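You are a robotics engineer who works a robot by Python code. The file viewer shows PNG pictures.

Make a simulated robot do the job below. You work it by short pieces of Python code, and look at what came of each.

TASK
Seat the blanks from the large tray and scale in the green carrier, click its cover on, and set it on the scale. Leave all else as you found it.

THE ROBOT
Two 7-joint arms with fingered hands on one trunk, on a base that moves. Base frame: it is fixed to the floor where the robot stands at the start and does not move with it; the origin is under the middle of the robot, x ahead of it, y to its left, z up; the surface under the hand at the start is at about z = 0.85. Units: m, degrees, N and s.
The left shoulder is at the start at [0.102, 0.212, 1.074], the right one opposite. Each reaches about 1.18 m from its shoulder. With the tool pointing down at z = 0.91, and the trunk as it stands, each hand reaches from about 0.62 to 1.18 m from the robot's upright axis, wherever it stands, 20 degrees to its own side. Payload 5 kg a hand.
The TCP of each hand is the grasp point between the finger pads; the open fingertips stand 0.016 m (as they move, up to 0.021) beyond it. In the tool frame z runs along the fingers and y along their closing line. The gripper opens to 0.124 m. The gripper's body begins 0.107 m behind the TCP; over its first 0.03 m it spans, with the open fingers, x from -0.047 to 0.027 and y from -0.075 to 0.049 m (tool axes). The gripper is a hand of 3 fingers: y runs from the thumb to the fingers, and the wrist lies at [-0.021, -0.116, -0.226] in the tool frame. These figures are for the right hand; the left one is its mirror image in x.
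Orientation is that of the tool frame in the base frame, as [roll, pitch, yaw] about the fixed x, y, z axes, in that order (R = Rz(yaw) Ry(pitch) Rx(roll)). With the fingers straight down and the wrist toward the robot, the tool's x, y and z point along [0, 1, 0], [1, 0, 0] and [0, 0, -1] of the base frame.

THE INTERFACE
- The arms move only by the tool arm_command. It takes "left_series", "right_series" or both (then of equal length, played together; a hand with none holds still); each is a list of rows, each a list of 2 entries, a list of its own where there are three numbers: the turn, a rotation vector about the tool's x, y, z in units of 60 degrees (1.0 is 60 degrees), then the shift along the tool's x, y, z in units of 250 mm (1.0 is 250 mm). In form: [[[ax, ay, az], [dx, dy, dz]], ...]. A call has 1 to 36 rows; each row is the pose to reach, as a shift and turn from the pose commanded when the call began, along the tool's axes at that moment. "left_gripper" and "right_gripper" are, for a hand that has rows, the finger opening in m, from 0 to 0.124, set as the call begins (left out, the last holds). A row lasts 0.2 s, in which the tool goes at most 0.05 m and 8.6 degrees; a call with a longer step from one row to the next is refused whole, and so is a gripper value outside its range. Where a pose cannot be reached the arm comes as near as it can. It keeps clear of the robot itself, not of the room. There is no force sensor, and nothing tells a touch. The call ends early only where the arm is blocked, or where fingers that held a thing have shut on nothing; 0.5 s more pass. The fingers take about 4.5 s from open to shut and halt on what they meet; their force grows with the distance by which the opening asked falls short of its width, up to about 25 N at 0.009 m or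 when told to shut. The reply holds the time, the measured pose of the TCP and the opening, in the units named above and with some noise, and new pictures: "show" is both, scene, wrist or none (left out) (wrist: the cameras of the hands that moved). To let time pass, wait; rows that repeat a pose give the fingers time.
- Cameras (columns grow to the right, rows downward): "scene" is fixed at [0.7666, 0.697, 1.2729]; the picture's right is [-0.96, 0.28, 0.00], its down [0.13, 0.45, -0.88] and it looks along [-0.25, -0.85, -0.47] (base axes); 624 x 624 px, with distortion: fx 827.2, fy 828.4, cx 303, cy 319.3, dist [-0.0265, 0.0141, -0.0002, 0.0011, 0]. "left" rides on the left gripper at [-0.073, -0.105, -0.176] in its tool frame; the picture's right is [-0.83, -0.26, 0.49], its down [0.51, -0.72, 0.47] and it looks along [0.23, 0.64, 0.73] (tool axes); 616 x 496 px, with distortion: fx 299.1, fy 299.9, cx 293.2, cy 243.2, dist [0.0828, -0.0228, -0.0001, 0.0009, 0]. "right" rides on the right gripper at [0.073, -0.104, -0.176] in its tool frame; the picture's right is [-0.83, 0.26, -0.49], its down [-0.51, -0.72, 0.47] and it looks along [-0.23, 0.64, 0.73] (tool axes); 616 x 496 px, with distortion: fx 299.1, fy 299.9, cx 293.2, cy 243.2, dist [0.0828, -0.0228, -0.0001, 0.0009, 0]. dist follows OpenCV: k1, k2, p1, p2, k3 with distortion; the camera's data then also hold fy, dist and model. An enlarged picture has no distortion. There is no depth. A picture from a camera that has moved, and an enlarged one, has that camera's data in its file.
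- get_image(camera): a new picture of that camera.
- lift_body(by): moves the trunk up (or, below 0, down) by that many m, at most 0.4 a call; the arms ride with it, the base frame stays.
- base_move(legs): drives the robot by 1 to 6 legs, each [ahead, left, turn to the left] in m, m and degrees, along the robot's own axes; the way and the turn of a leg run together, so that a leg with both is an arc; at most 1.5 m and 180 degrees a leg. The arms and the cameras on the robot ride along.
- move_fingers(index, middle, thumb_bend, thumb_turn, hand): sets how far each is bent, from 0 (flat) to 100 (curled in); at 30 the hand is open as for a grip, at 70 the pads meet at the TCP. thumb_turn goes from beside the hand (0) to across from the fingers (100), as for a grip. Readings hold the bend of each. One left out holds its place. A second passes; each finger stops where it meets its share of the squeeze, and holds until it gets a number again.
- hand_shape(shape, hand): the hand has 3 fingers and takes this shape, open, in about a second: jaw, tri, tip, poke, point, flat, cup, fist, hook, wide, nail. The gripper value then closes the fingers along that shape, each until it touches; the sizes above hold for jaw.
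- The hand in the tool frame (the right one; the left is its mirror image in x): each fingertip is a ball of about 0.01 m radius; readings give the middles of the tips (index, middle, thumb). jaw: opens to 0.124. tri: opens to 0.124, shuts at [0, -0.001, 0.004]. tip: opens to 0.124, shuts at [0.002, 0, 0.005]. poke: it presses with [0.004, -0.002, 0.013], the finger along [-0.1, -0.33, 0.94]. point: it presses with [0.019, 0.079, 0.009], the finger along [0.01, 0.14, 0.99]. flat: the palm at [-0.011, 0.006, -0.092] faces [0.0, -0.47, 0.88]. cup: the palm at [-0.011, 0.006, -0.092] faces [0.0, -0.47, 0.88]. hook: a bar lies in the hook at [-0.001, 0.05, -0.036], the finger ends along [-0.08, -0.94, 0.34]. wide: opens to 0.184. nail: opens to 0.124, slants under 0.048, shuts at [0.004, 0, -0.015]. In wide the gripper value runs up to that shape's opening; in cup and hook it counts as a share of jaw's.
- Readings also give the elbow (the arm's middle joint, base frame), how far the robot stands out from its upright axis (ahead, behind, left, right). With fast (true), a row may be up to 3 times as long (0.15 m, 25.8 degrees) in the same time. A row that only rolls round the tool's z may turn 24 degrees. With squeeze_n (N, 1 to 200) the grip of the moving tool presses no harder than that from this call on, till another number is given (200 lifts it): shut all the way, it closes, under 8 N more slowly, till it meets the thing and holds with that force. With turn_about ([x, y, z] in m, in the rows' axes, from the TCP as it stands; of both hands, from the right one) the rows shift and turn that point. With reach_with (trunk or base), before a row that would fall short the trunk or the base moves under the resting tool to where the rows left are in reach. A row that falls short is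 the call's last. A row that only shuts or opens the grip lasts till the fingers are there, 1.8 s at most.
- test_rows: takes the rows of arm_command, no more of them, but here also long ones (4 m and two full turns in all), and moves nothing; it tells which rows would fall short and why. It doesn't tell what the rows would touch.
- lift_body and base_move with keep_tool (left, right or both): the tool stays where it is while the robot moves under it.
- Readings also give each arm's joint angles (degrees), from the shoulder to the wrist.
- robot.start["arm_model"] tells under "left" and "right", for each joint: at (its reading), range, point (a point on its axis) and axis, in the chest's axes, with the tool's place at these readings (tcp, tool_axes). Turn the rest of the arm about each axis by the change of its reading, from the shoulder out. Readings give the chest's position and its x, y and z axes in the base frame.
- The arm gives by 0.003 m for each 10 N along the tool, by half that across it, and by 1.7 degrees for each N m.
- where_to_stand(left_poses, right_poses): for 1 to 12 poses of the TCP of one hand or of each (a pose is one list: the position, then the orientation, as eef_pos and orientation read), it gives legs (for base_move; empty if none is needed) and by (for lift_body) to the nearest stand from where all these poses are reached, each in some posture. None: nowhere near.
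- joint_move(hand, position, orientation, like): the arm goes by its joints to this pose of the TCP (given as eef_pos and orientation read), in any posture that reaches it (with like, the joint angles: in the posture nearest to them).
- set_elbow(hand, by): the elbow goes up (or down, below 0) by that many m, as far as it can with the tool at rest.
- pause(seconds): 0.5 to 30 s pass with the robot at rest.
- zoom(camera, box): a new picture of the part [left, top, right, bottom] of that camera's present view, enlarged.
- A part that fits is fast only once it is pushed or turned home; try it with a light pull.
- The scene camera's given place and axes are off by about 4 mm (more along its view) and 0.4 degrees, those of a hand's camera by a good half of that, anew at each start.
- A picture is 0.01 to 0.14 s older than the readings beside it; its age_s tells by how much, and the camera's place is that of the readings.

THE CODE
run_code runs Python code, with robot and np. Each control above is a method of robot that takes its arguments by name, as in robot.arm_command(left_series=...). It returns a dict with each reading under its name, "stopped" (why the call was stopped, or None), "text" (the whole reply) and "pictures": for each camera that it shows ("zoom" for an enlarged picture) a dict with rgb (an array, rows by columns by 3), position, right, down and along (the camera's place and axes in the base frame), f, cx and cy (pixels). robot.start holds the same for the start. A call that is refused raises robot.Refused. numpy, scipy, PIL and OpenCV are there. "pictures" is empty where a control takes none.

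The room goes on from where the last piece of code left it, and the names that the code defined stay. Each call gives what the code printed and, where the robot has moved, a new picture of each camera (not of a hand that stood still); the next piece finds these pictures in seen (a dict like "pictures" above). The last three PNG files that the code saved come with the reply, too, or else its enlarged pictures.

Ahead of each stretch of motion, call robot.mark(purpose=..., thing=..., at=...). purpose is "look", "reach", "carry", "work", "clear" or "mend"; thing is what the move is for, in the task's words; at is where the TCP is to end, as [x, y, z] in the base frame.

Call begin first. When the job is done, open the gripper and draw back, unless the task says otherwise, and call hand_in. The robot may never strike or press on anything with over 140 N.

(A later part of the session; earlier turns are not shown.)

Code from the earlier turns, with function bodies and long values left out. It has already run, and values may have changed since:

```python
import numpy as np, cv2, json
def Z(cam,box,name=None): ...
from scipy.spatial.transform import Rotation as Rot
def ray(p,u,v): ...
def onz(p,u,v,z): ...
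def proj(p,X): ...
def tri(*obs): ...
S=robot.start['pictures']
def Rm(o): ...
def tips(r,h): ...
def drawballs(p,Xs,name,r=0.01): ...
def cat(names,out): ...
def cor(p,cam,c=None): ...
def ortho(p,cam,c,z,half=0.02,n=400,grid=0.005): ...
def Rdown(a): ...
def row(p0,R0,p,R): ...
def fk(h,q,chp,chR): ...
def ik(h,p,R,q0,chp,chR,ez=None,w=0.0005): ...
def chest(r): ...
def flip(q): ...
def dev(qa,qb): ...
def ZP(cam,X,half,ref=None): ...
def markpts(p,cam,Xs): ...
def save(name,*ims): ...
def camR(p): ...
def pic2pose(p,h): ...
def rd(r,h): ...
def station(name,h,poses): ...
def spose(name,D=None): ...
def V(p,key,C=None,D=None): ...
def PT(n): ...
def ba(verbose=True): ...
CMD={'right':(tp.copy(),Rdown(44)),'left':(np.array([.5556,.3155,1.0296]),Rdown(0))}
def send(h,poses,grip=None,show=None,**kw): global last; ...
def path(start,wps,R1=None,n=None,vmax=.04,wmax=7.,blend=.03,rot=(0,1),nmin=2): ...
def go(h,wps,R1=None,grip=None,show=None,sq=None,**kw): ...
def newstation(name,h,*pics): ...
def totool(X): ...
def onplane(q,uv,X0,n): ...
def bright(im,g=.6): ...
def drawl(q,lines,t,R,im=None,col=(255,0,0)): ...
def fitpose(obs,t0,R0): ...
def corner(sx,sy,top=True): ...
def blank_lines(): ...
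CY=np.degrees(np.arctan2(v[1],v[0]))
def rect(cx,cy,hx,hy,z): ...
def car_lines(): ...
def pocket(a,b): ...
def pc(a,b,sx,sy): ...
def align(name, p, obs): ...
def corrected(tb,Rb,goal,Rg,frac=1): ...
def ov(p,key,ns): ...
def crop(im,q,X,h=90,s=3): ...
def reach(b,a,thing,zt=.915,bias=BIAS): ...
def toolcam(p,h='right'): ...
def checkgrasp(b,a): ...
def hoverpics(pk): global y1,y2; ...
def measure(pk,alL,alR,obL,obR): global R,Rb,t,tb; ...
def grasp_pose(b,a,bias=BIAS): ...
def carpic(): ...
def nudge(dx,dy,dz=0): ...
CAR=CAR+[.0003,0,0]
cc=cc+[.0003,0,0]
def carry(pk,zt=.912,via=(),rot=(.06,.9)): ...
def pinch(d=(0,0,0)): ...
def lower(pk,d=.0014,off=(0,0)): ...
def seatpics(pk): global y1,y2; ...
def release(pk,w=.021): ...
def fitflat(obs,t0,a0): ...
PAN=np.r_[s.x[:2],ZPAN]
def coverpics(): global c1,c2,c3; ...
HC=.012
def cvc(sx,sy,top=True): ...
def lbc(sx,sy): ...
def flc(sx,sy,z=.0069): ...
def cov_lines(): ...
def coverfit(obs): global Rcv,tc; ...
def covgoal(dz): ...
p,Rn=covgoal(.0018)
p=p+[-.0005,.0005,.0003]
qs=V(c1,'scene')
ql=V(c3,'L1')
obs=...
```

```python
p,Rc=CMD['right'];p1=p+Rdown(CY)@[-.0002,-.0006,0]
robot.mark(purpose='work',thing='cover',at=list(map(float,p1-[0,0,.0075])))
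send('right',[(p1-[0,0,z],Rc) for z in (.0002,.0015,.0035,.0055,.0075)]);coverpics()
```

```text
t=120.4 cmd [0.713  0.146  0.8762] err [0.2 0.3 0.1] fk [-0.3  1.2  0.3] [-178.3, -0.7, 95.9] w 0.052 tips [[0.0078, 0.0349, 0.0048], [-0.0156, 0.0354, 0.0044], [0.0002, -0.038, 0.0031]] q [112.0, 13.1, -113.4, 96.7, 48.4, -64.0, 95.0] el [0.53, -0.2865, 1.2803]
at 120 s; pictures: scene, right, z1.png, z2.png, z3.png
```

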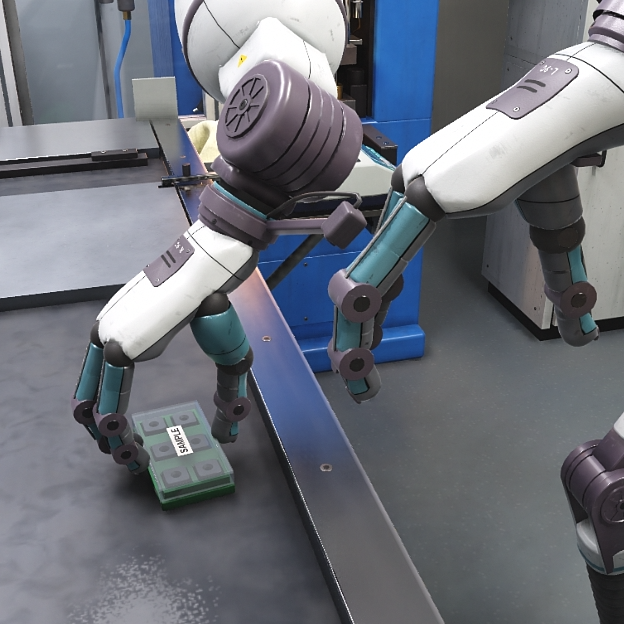

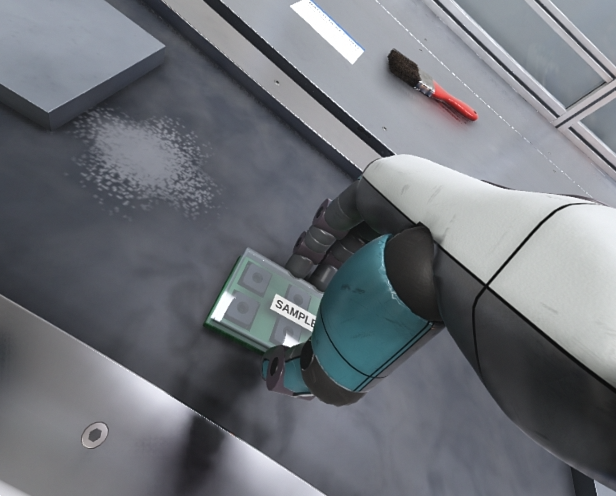

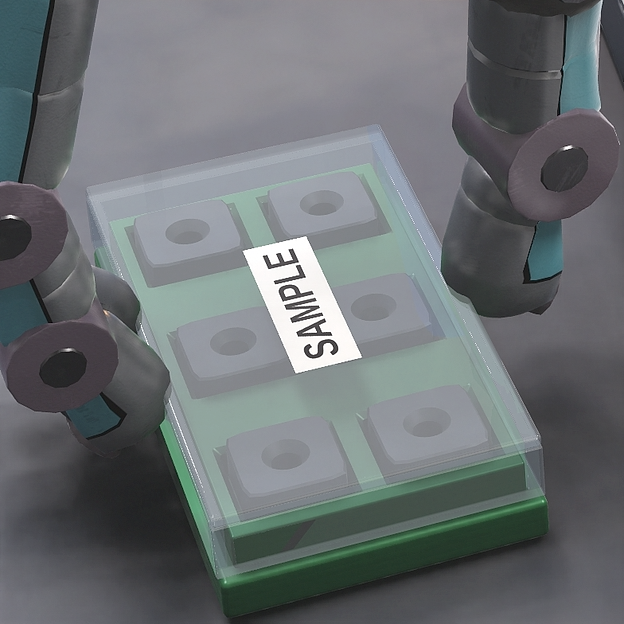

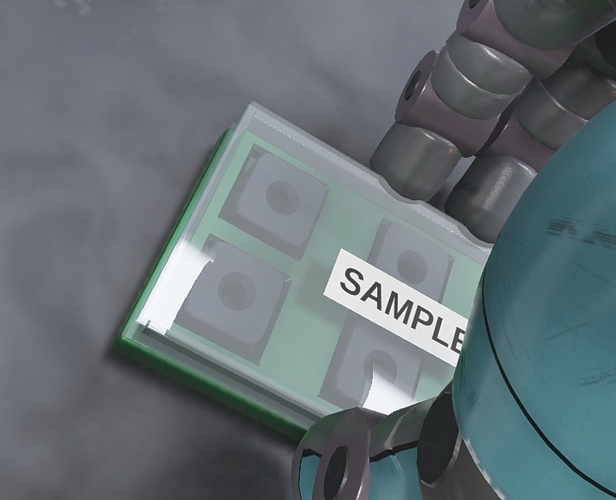

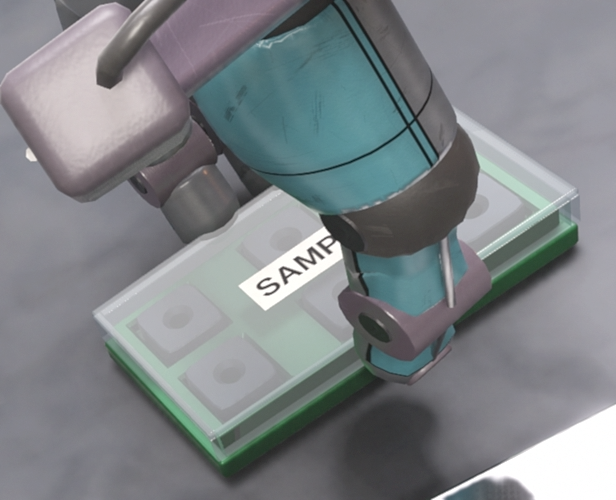

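```python
qs=V(c1,'scene');ql=V(c3,'L1')
obs=[(qs,cvc(-1,-1),(86,188)),(qs,cvc(1,-1),(378,124)),(qs,cvc(1,1),(541,438)),(qs,cvc(-1,1),(211,520)),(qs,lbc(-1,-1),(242,249)),(qs,lbc(1,-1),(306,235)),(qs,lbc(1,1),(362,357)),(qs,lbc(-1,1),(295,373)),
(ql,cvc(-1,1),(93,313)),(ql,cvc(1,-1),(578,189)),(ql,cvc(1,1),(211,436)),(ql,lbc(-1,1),(238,284)),(ql,lbc(1,1),(265,311))]
coverfit(obs)
g0=Z('scene',[152,462,242,518]);save('z1.png',bright(g0['rgb'],.7))
```

```text
res mm [0.2  0.11 0.36 0.19 0.06 0.17 0.29 0.24 0.29 0.25 0.38 0.71 0.17]
top [0.7115 0.1443 0.8733] bottom vs carrier [-0.345  -0.4554  4.5433] [-0.2823  0.2528  0.4466]
at 120 s; pictures: z1.png
```

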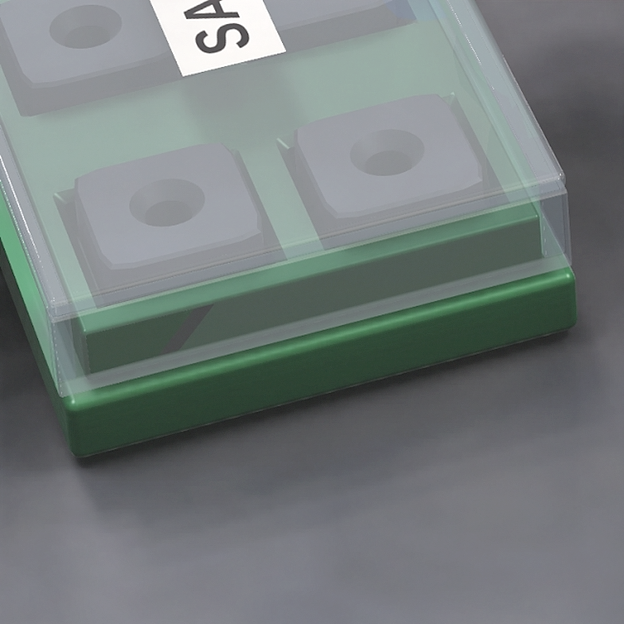

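```python
p,Rc=CMD['right'];p1=p+Rdown(CY)@[.0004,.0004,0]
robot.mark(purpose='work',thing='cover',at=list(map(float,p1-[0,0,.007])))
send('right',[(p1-[0,0,z],Rc) for z in (.001,.0025,.004,.0055,.007)],grip=.035,squeeze_n=25)
g1=Z('scene',[152,462,242,518]);coverpics();save('z2.png',bright(g0['rgb'],.7),bright(g1['rgb'],.7))
```

```text
t=121.5 cmd [0.7125 0.1464 0.8692] err [-0.2 -0.5  5.7] fk [0.5 0.2 5.1] [-178.6, -0.7, 95.9] w 0.05 tips [[0.0094, 0.0341, 0.0058], [-0.0145, 0.035, 0.0044], [0.0002, -0.038, 0.0031]] q [111.7, 13.1, -113.3, 96.6, 47.9, -64.1, 95.2] el [0.5311, -0.2865, 1.2783]
at 122 s; pictures: scene, z1.png, z3.png, z2.png
```

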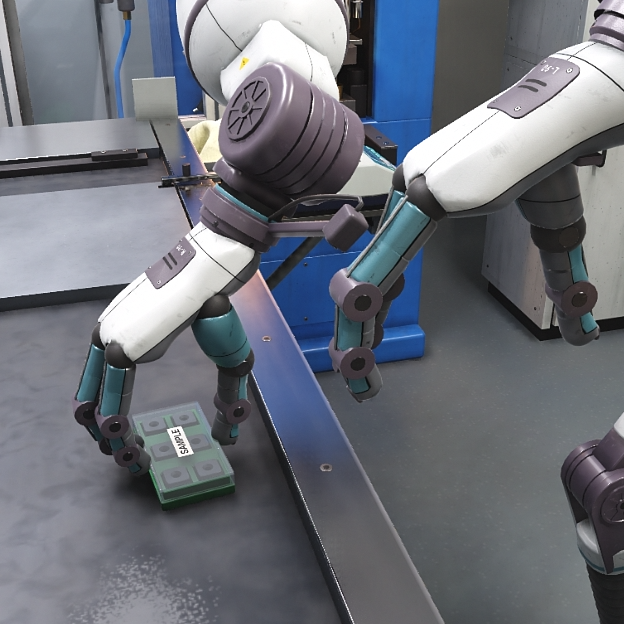

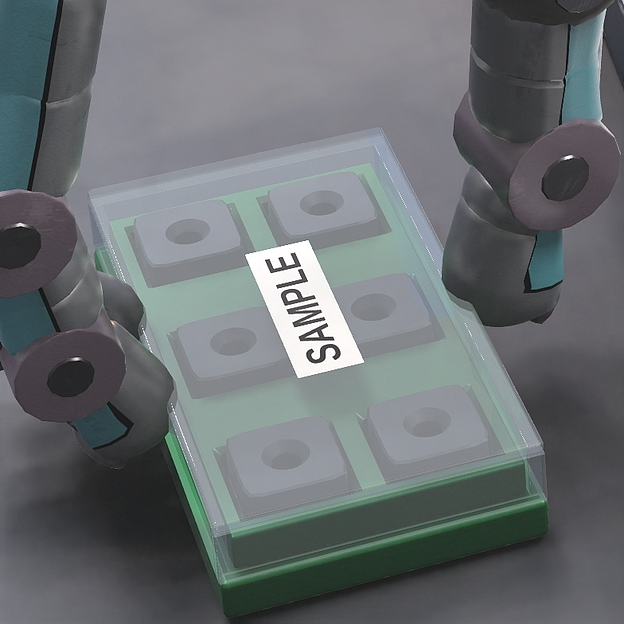

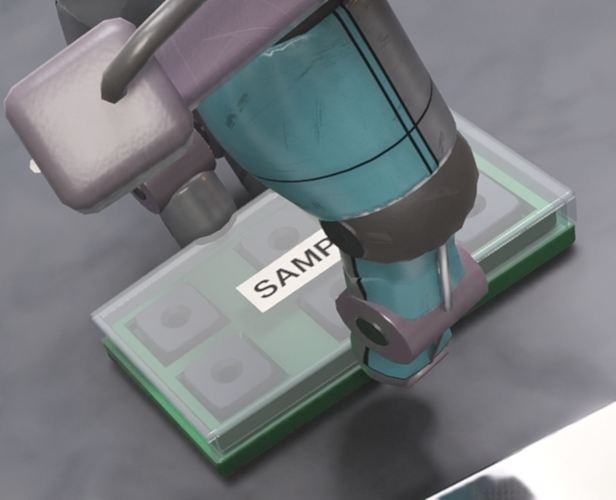

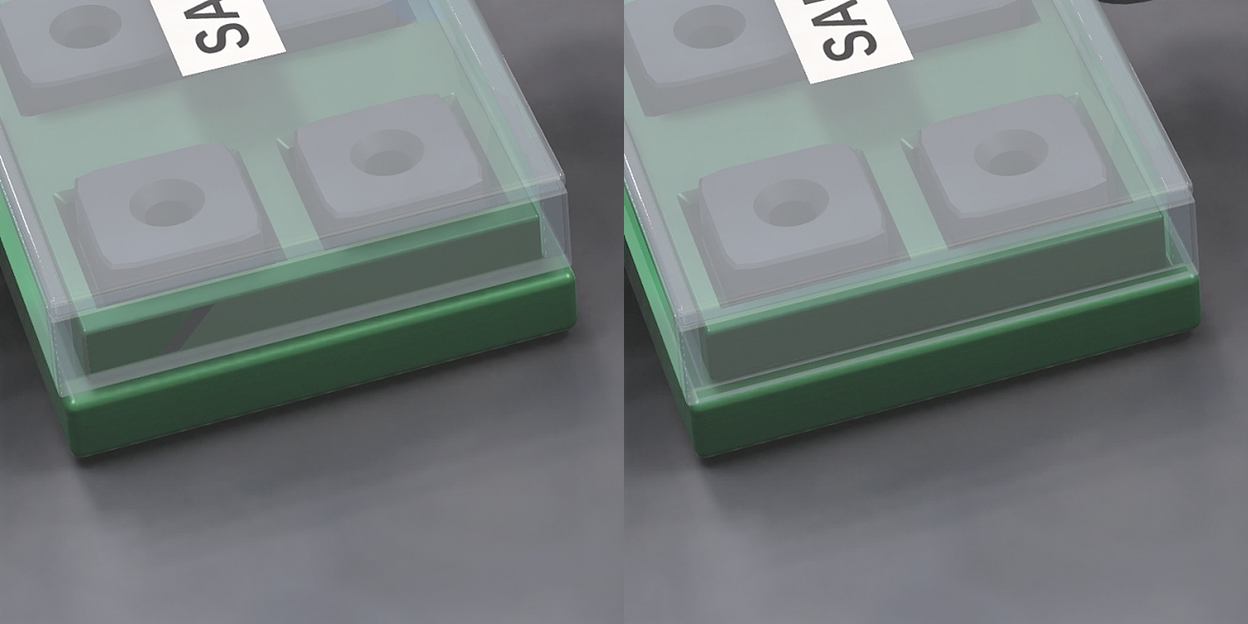

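```python
qs=V(c1,'scene')
align('L1',c3,[(flc(1,-1,.0075),(575,227)),(flc(1,1,.0075),(218,465)),(flc(-1,1,.0075),(104,343)),(cc[1],(555,209))]);ql=V(c3,'L1')
obs=[(qs,cvc(-1,-1),(89,191)),(qs,cvc(1,-1),(381,127)),(qs,cvc(1,1),(543,445)),(qs,cvc(-1,1),(213,526)),(qs,lbc(-1,-1),(245,253)),(qs,lbc(1,-1),(308,240)),(qs,lbc(1,1),(364,363)),(qs,lbc(-1,1),(297,378)),
(ql,cvc(-1,1),(90,314)),(ql,cvc(1,-1),(574,191)),(ql,cvc(1,1),(208,438)),(ql,lbc(-1,1),(235,286)),(ql,lbc(1,1),(262,313))]
coverfit(obs)
e1=ZP('left',flc(1,-1),22,S['left']);e2=ZP('left',flc(1,1),22,S['left']);e3=ZP('scene',flc(-1,-1)+[0,0,.004],24,S['scene']);e4=ZP('scene',flc(1,1)+[0,0,.004],24,S['scene'])
save('z1.png',bright(e1['rgb'],.7),bright(e2['rgb'],.7));save('z2.png',bright(e3['rgb'],.7),bright(e4['rgb'],.7))
```

```text
L1 shift [-0.9316 -0.3739 -0.2491] res [0.41 0.61 0.41 0.37]
res mm [0.27 0.1  0.44 0.28 0.16 0.22 0.39 0.22 0.44 0.37 0.53 0.71 0.14]
top [0.7112 0.1445 0.8724] bottom vs carrier [-0.1146 -0.1884  5.4318] [-0.0237  0.1415  0.6039]
at 122 s; pictures: z1.png, z2.png
```

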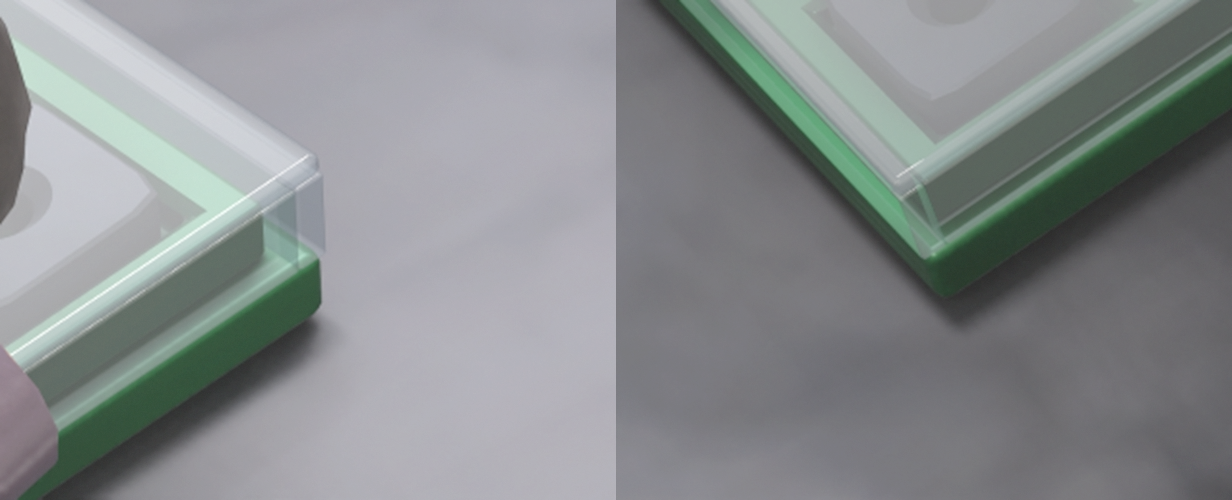

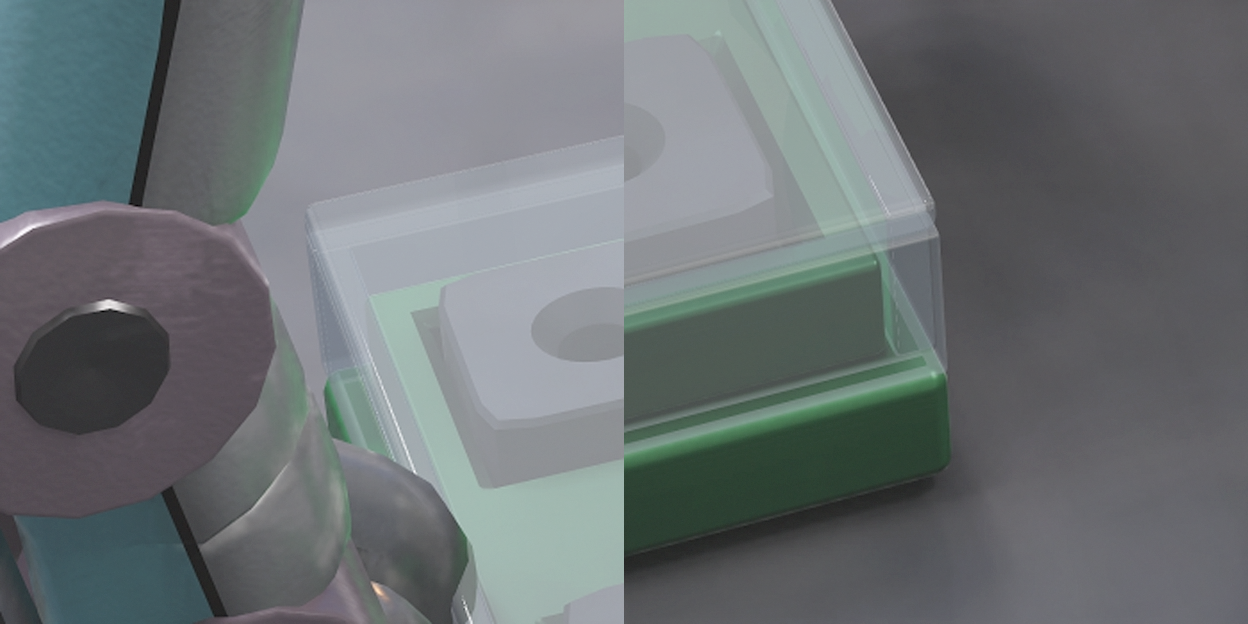

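```python
p,Rc=CMD['right']
robot.mark(purpose='work',thing='cover',at=[float(p[0]),float(p[1]),0.880])
send('right',[(np.r_[p[:2],z],Rc) for z in (.8725,.8755,.878,.880)])
g2=Z('scene',[152,462,242,518]);coverpics();save('z2.png',bright(g1['rgb'],.7),bright(g2['rgb'],.7))
```

```text
t=122.8 cmd [0.7125 0.1464 0.88  ] err [1.1 0.5 3. ] fk [ 2.1 -0.9  3.7] [-178.1, -0.7, 95.8] w 0.0411 tips [[0.0082, 0.0299, 0.005], [-0.0154, 0.0299, 0.0042], [0.0011, -0.031, 0.0031]] q [112.6, 13.2, -113.3, 96.8, 49.2, -64.0, 94.9] el [0.5272, -0.288, 1.2837]
at 123 s; pictures: scene, right, z1.png, z3.png, z2.png
```

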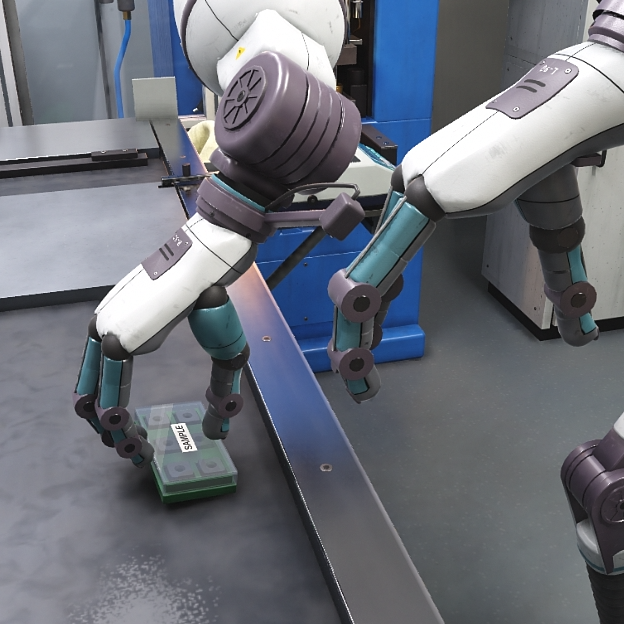

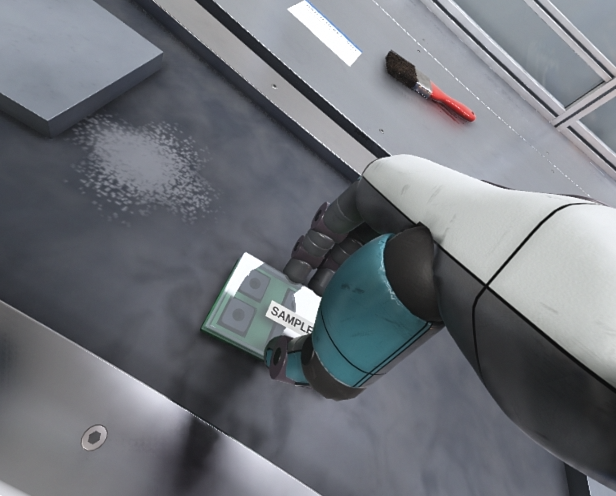

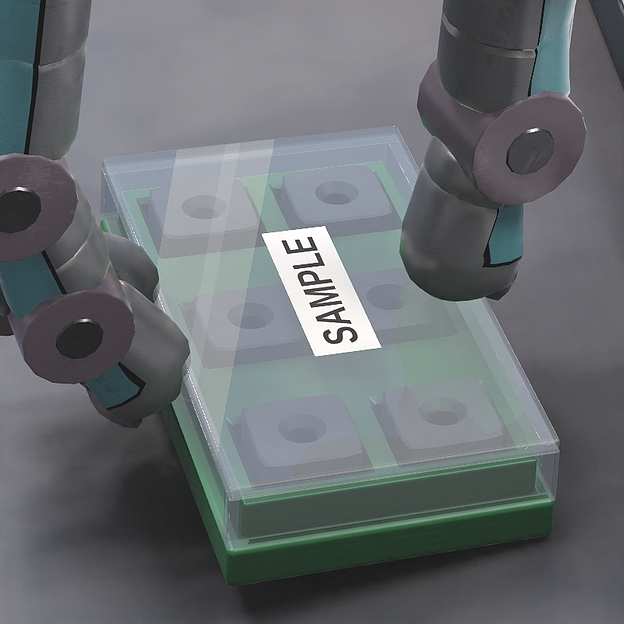

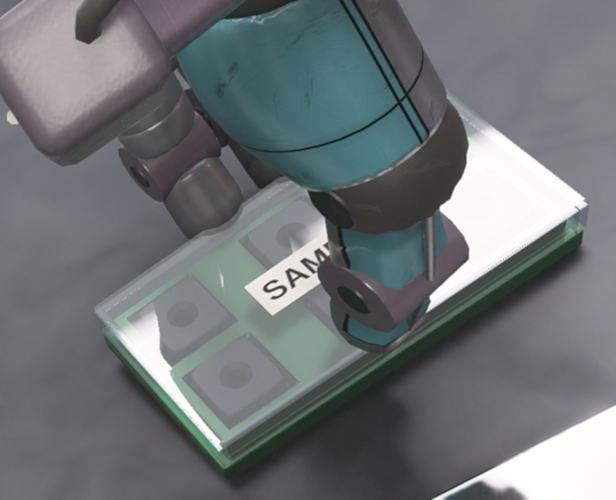

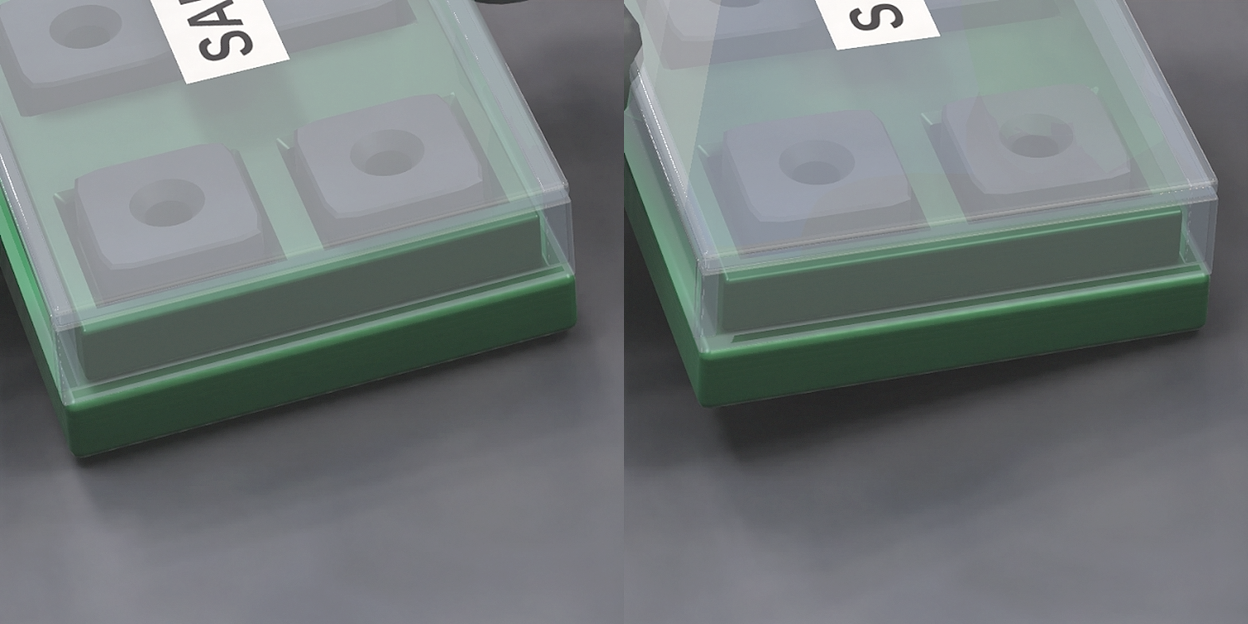

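```python
p,Rc=CMD['right'];piv=flc(1,0,.0145);ax=Rdown(CY)[:,1]
o=[]
for a in (2,4.5,6.5):
    dR=Rot.from_rotvec(ax*np.radians(a)).as_matrix();o.append((piv+dR@(p-piv),dR@Rc))
print(o[-1][0]-p);assert o[-1][0][2]<p[2]
robot.mark(purpose='mend',thing='green carrier',at=list(map(float,o[-1][0])))
send('right',o)
g3=Z('scene',[112,372,252,512])
p,Rc=CMD['right']
send('right',[(p+[0,0,.0015],Rc),(p+[0,0,.003],Rc)]+[(p+[0,0,.003],Rc)]*3,grip=.069)
coverpics();save('z2.png',bright(g3['rgb'],.8))
```

```text
[ 0.003   0.0003 -0.0036]
t=123.7 cmd [0.7156 0.1467 0.8764] err [ 2.4 -0.   2.9] fk [1.7 0.1 4.7] [-171.6, -0.6, 95.8] w 0.0409 tips [[0.0088, 0.0298, 0.0045], [-0.0154, 0.0299, 0.0042], [0.0006, -0.0322, 0.0041]] q [112.2, 12.6, -111.7, 92.5, 58.3, -62.9, 87.4] el [0.5287, -0.2841, 1.2826]
t=125.1 cmd [0.7156 0.1467 0.8794] err [-0.4 -0.2 -0.6] fk [ 0.7 -0.2  0.9] [-171.6, -0.6, 96.0] w 0.0688 tips [[0.0091, 0.044, 0.005], [-0.0166, 0.0436, 0.0053], [0.0005, -0.0483, 0.0026]] q [112.1, 12.6, -111.7, 92.5, 58.3, -62.9, 87.3] el [0.5324, -0.2823, 1.2823]
at 125 s; pictures: scene, right, z1.png, z3.png, z2.png
```

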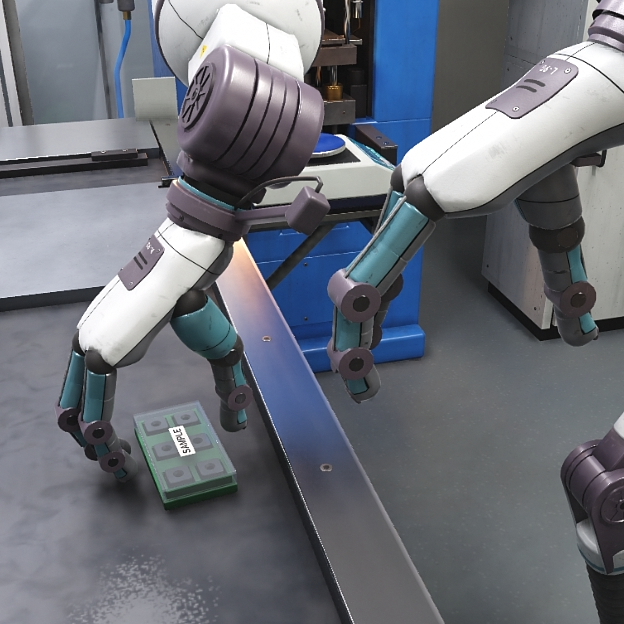

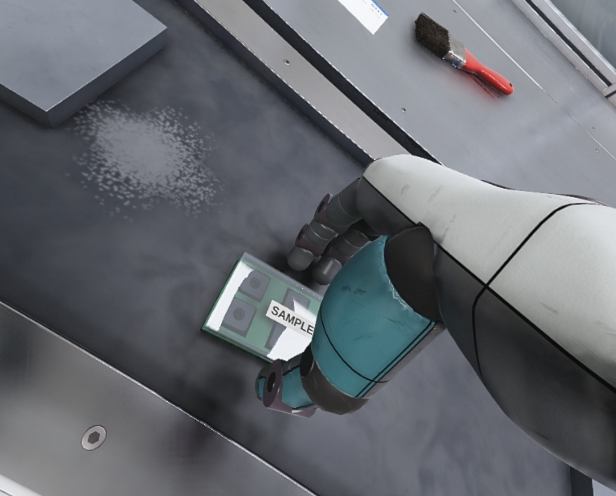

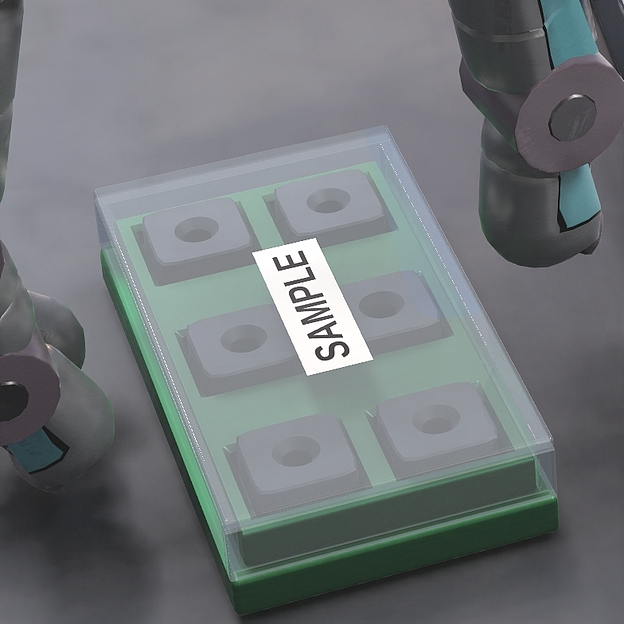

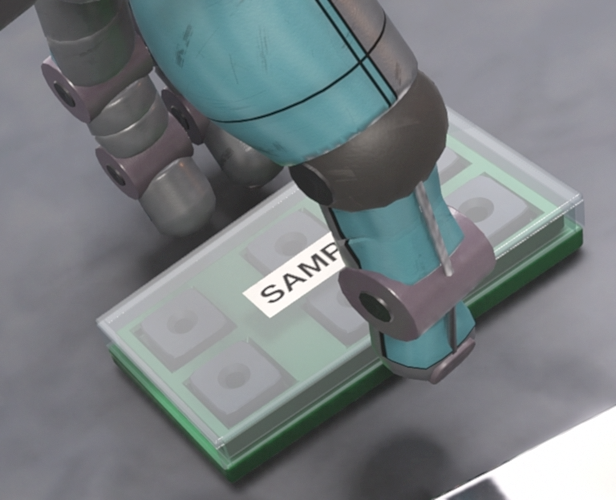

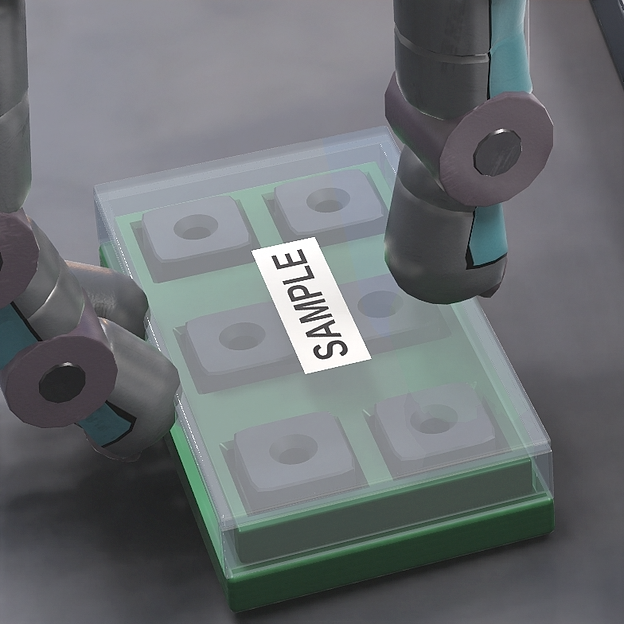

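```python
qs=V(c1,'scene')
P=np.array([onz(qs,u,v,.8724+.0003) for u,v in [(252,251),(316,238),(373,360),(306,375)]]);P0=np.array([onz(qs,u,v,.8724+.0003) for u,v in [(245,253),(308,240),(364,363),(297,378)]])
Q=np.array([onz(qs,u,v,.8717) for u,v in [(94,189),(386,125),(552,439),(224,523)]])
v=Q[2]+Q[3]-Q[0]-Q[1];A2=np.degrees(np.arctan2(v[1],v[0]));C2=P.mean(0);print(C2,P0.mean(0),Q.mean(0),A2)
Rg=Rdown(A2-90)@Rot.from_euler('x',-.6,degrees=True).as_matrix();pg=C2-Rg@[-.002,-.001,0];pg[2]=.8666
robot.mark(purpose='reach',thing='green carrier',at=list(map(float,pg)))
go('right',[pg],Rg,vmax=.005,wmax=4)
r=send('right',[CMD['right']],grip=.04,squeeze_n=20)
coverpics()
```

```text
[0.7096 0.1446 0.8727] [0.7111 0.1449 0.8727] [0.7095 0.1443 0.8717] 95.65204792009132
t=126.4 cmd [0.7104 0.1467 0.8666] err [-0.5  1.6  0.9] fk [0.1 0.8 1. ] [179.6, -0.1, 95.5] w 0.0689 tips [[0.0091, 0.044, 0.005], [-0.0166, 0.0436, 0.0053], [-0.0001, -0.0457, 0.0032]] q [111.8, 12.4, -114.7, 97.5, 45.1, -65.1, 98.3] el [0.5297, -0.2824, 1.2767]
t=127.6 cmd [0.7104 0.1467 0.8666] err [-0.9  1.9  0.5] fk [0.1 0.9 0.8] [179.6, -0.1, 95.6] w 0.0522 tips [[0.008, 0.0351, 0.0055], [-0.0158, 0.0365, 0.0052], [0.0002, -0.037, 0.0021]] q [111.8, 12.4, -114.7, 97.5, 45.1, -65.1, 98.3] el [0.5297, -0.2824, 1.2767]
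at 128 s; pictures: scene, right, z1.png, z2.png, z3.png
```

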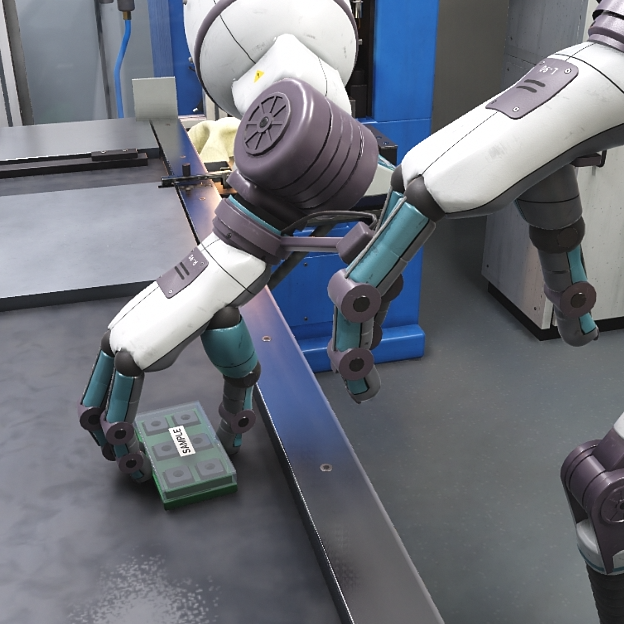

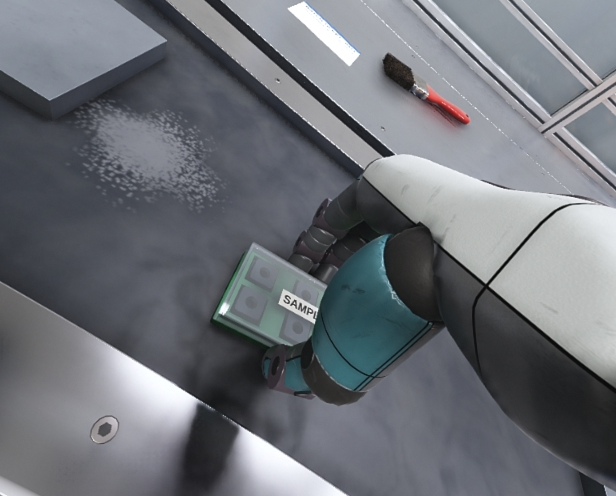

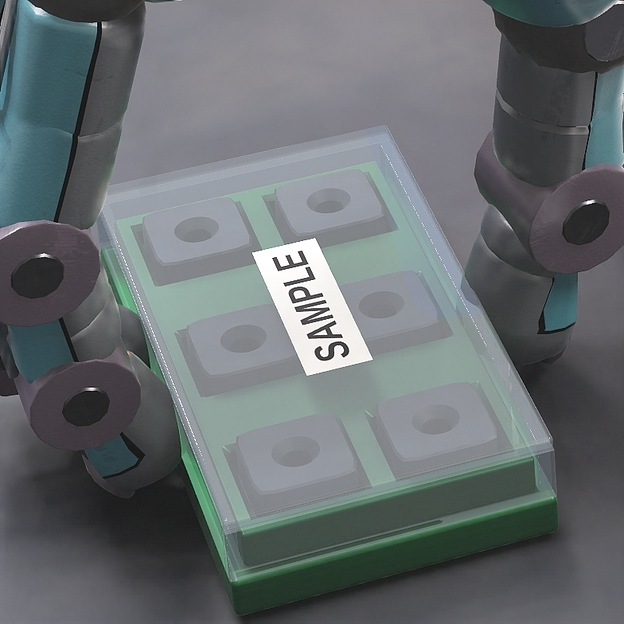

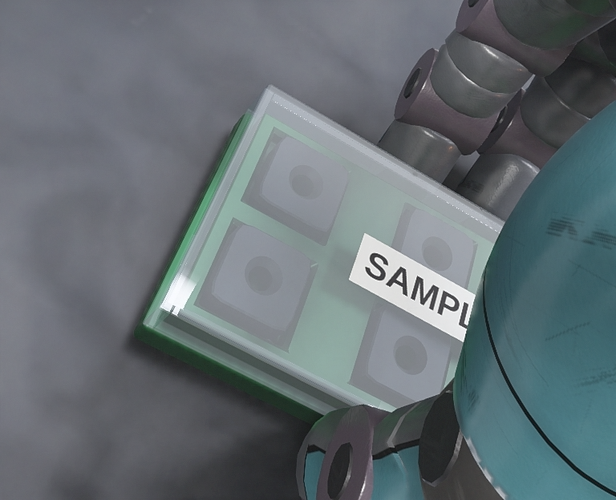

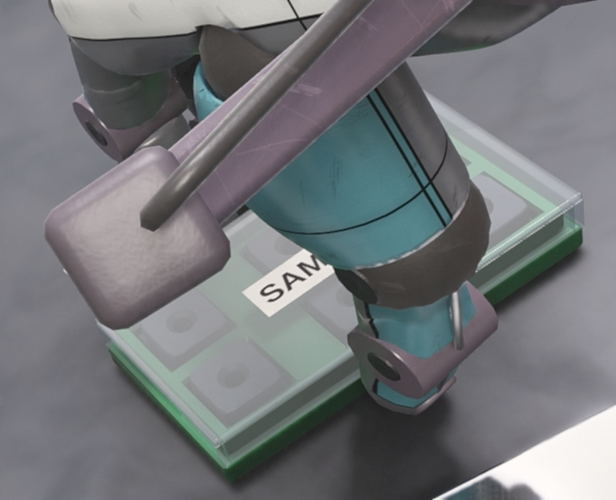

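```python
newstation('G1','right',seen['right'],c2);tg,Rgg=spose('G1')
CIN=Rgg.T@(np.r_[C2[:2],.8513]-tg);print(CIN)
c,Rc=CMD['right']
tgt=PAN-Rc@CIN
robot.mark(purpose='carry',thing='green carrier',at=list(map(float,tgt)))
c2old=c2
send('right',[(c+[0,0,z],Rc) for z in (.002,.006,.012,.016)])
coverpics();save('z2.png',c2old['rgb'],c2['rgb'])
```

```text
G1 [0.71   0.1487 0.8677] -cmd [-0.346   2.0637  1.1219] [179.574   -0.0731  95.6049]
[-0.0041 -0.001   0.0164]
t=128.9 cmd [0.7104 0.1467 0.8826] err [-0.5  0.   1.1] fk [0.5 0.2 0.8] [179.8, -0.1, 95.5] w 0.0522 tips [[0.008, 0.0351, 0.0055], [-0.0158, 0.0365, 0.0052], [0.0002, -0.037, 0.0021]] q [112.7, 13.0, -113.7, 98.4, 46.2, -65.8, 97.5] el [0.5295, -0.2878, 1.2841]
at 129 s; pictures: scene, right, z1.png, z3.png, z2.png
```

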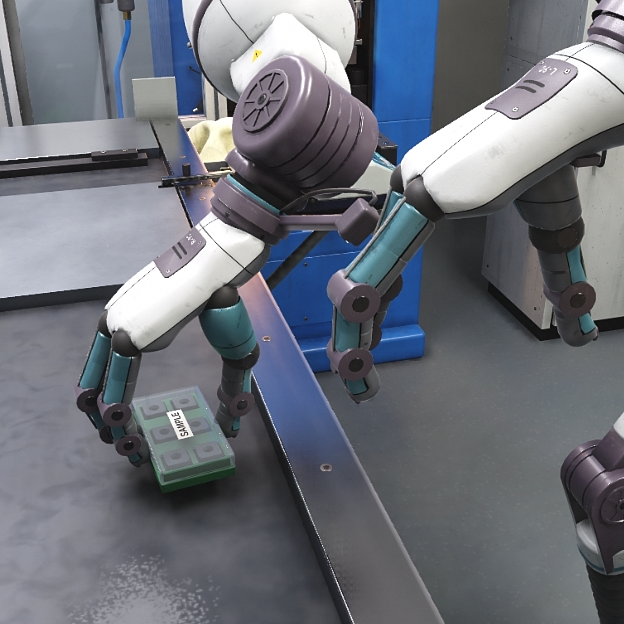

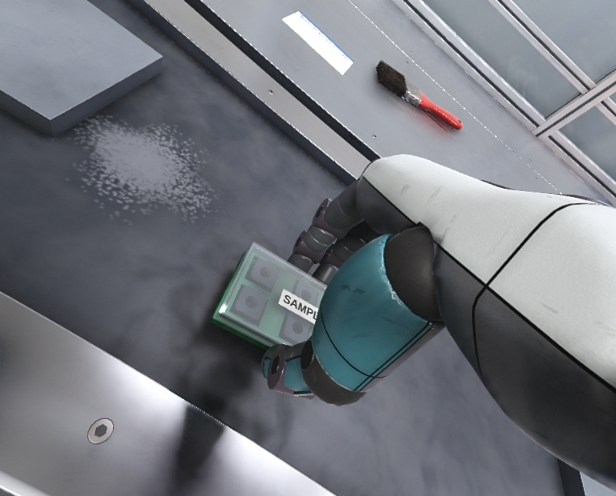

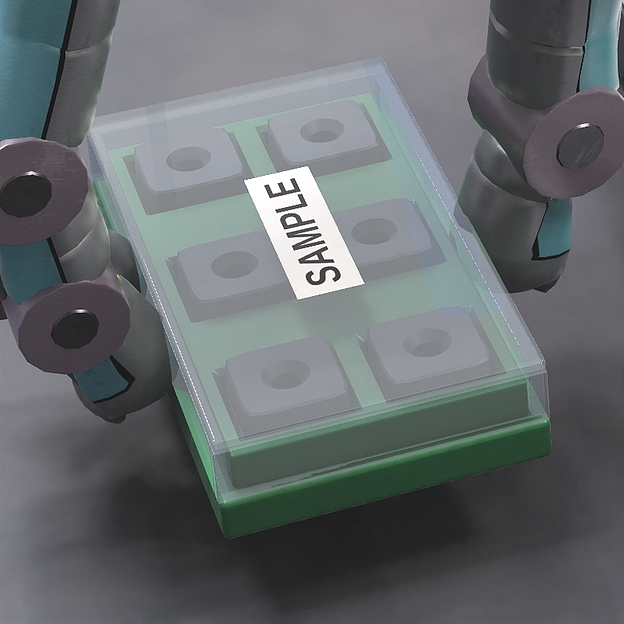

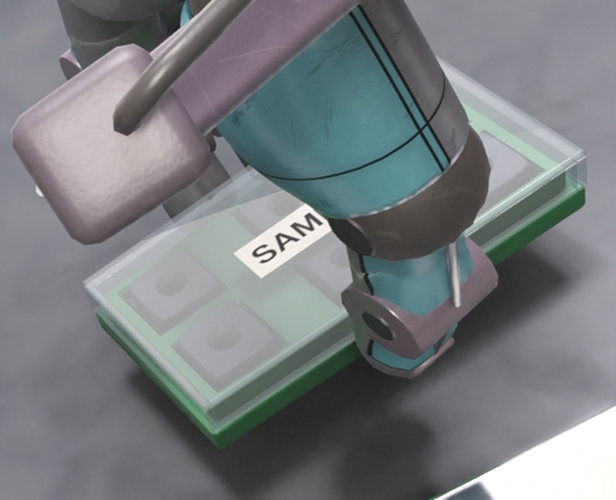

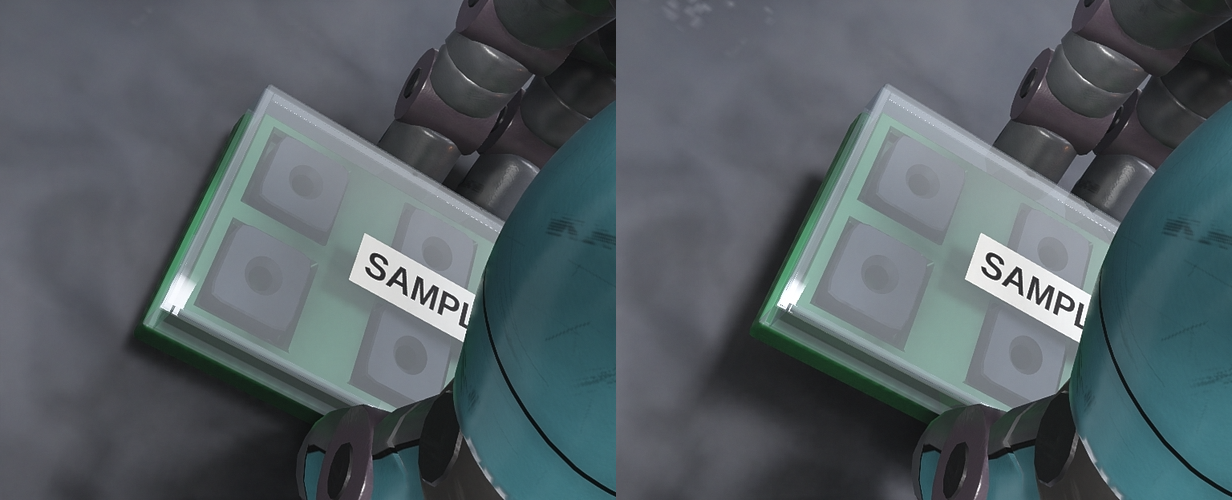

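```python
o_,d_=ray(V(S['scene'],'scene'),187,163);print('clamp knob',o_+d_*(-.51-o_[1])/d_[1])
c,Rc=CMD['right']
Rt=Rot.from_euler('z',6,degrees=True).as_matrix()@Rc
tgt=PAN-Rt@CIN
robot.mark(purpose='carry',thing='green carrier',at=list(map(float,tgt)))
o=path(CMD['right'],[c+[0,-.02,.05],[.66,-.36,.96],[tgt[0],tgt[1],.95],tgt+[0,0,.008]],Rt,vmax=.038,rot=(.1,.9),blend=.12)
tr=robot.test_rows(right_series=[row(*CMD['right'],*x) for x in o[:36]]);print(len(o));assert 'every row' in tr['text'],tr['text']
assert len(o)<=36
send('right',o)
def scalepics():
    global n1,n2
    n1=Z('scene',[255,85,365,180]);n2=Z('right',[185,215,385,415]);save('z1.png',bright(n1['rgb'],.8),bright(n2['rgb'],.8))
scalepics()
```

```text
clamp knob [ 0.5965 -0.51    0.8969]
32
t=135.8 cmd [ 0.3728 -0.6234  0.9022] err [-1.8 -1.4 -1.2] fk [-1.7 -0.2 -0.3] [179.7, 0.0, 101.6] w 0.0506 tips [[0.008, 0.0351, 0.0055], [-0.0158, 0.0365, 0.0052], [-0.0002, -0.0363, 0.0041]] q [123.6, 122.9, -117.9, 119.3, 86.5, -41.5, -18.0] el [-0.1682, -0.6325, 1.2296]
at 136 s; pictures: scene, right, z1.png
```

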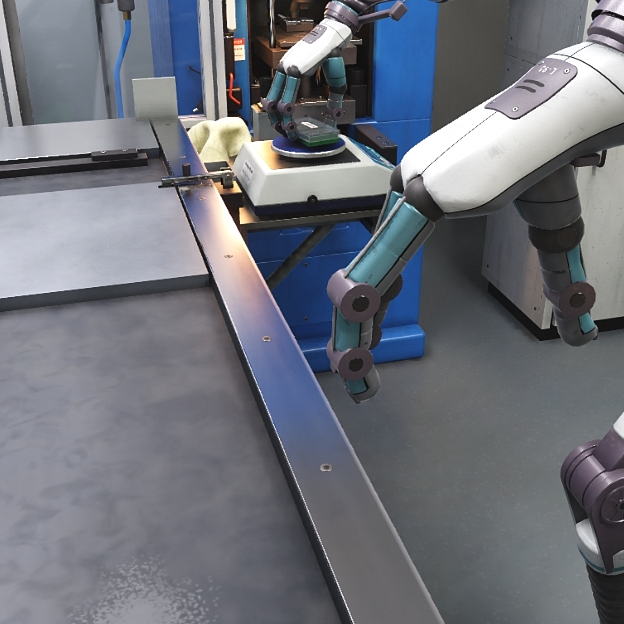

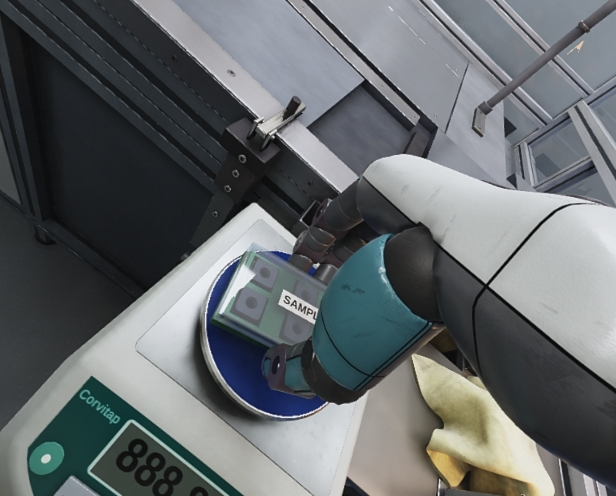

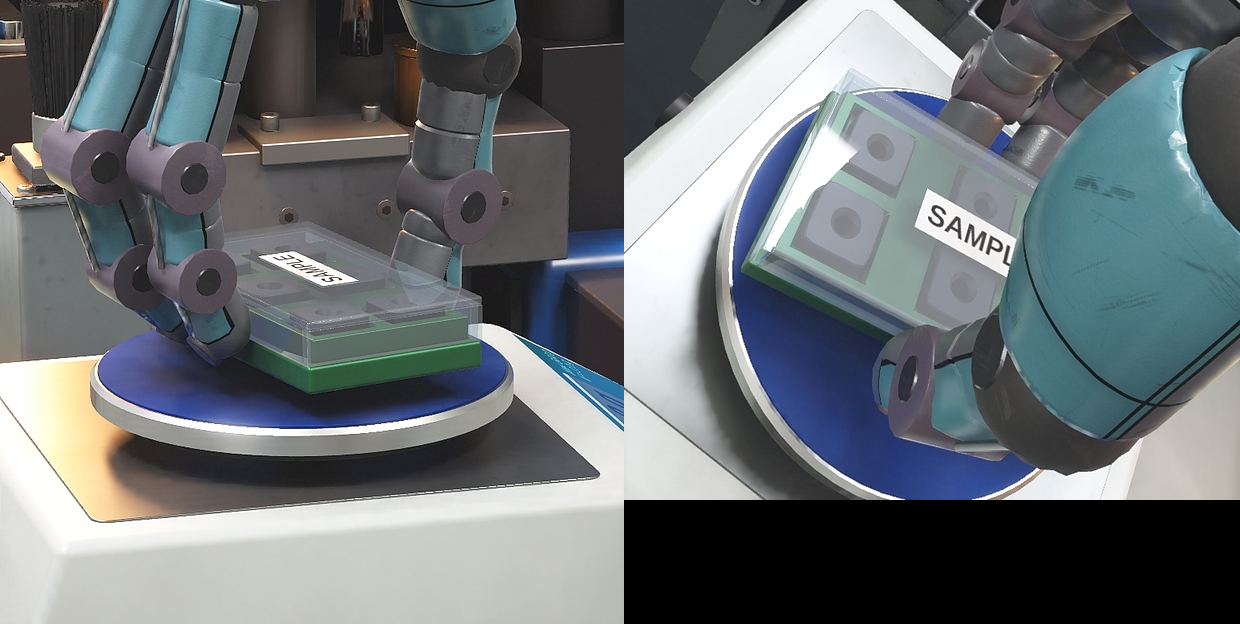

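```python
p=tgt+[.001,0,0]
send('right',[(p+[0,0,z],Rt) for z in (.005,.002,.0005,-.0005)]);scalepics()
```

```text
t=137.0 cmd [ 0.3738 -0.6234  0.8937] err [-1.2  0.6  1.2] fk [-0.6 -0.3  0.7] [179.7, 0.1, 101.6] w 0.0506 tips [[0.008, 0.0351, 0.0055], [-0.0158, 0.0365, 0.0052], [-0.0002, -0.0363, 0.0041]] q [124.5, 122.7, -119.2, 118.9, 85.8, -41.0, -17.9] el [-0.1638, -0.629, 1.2258]
at 137 s; pictures: scene, right, z1.png
```

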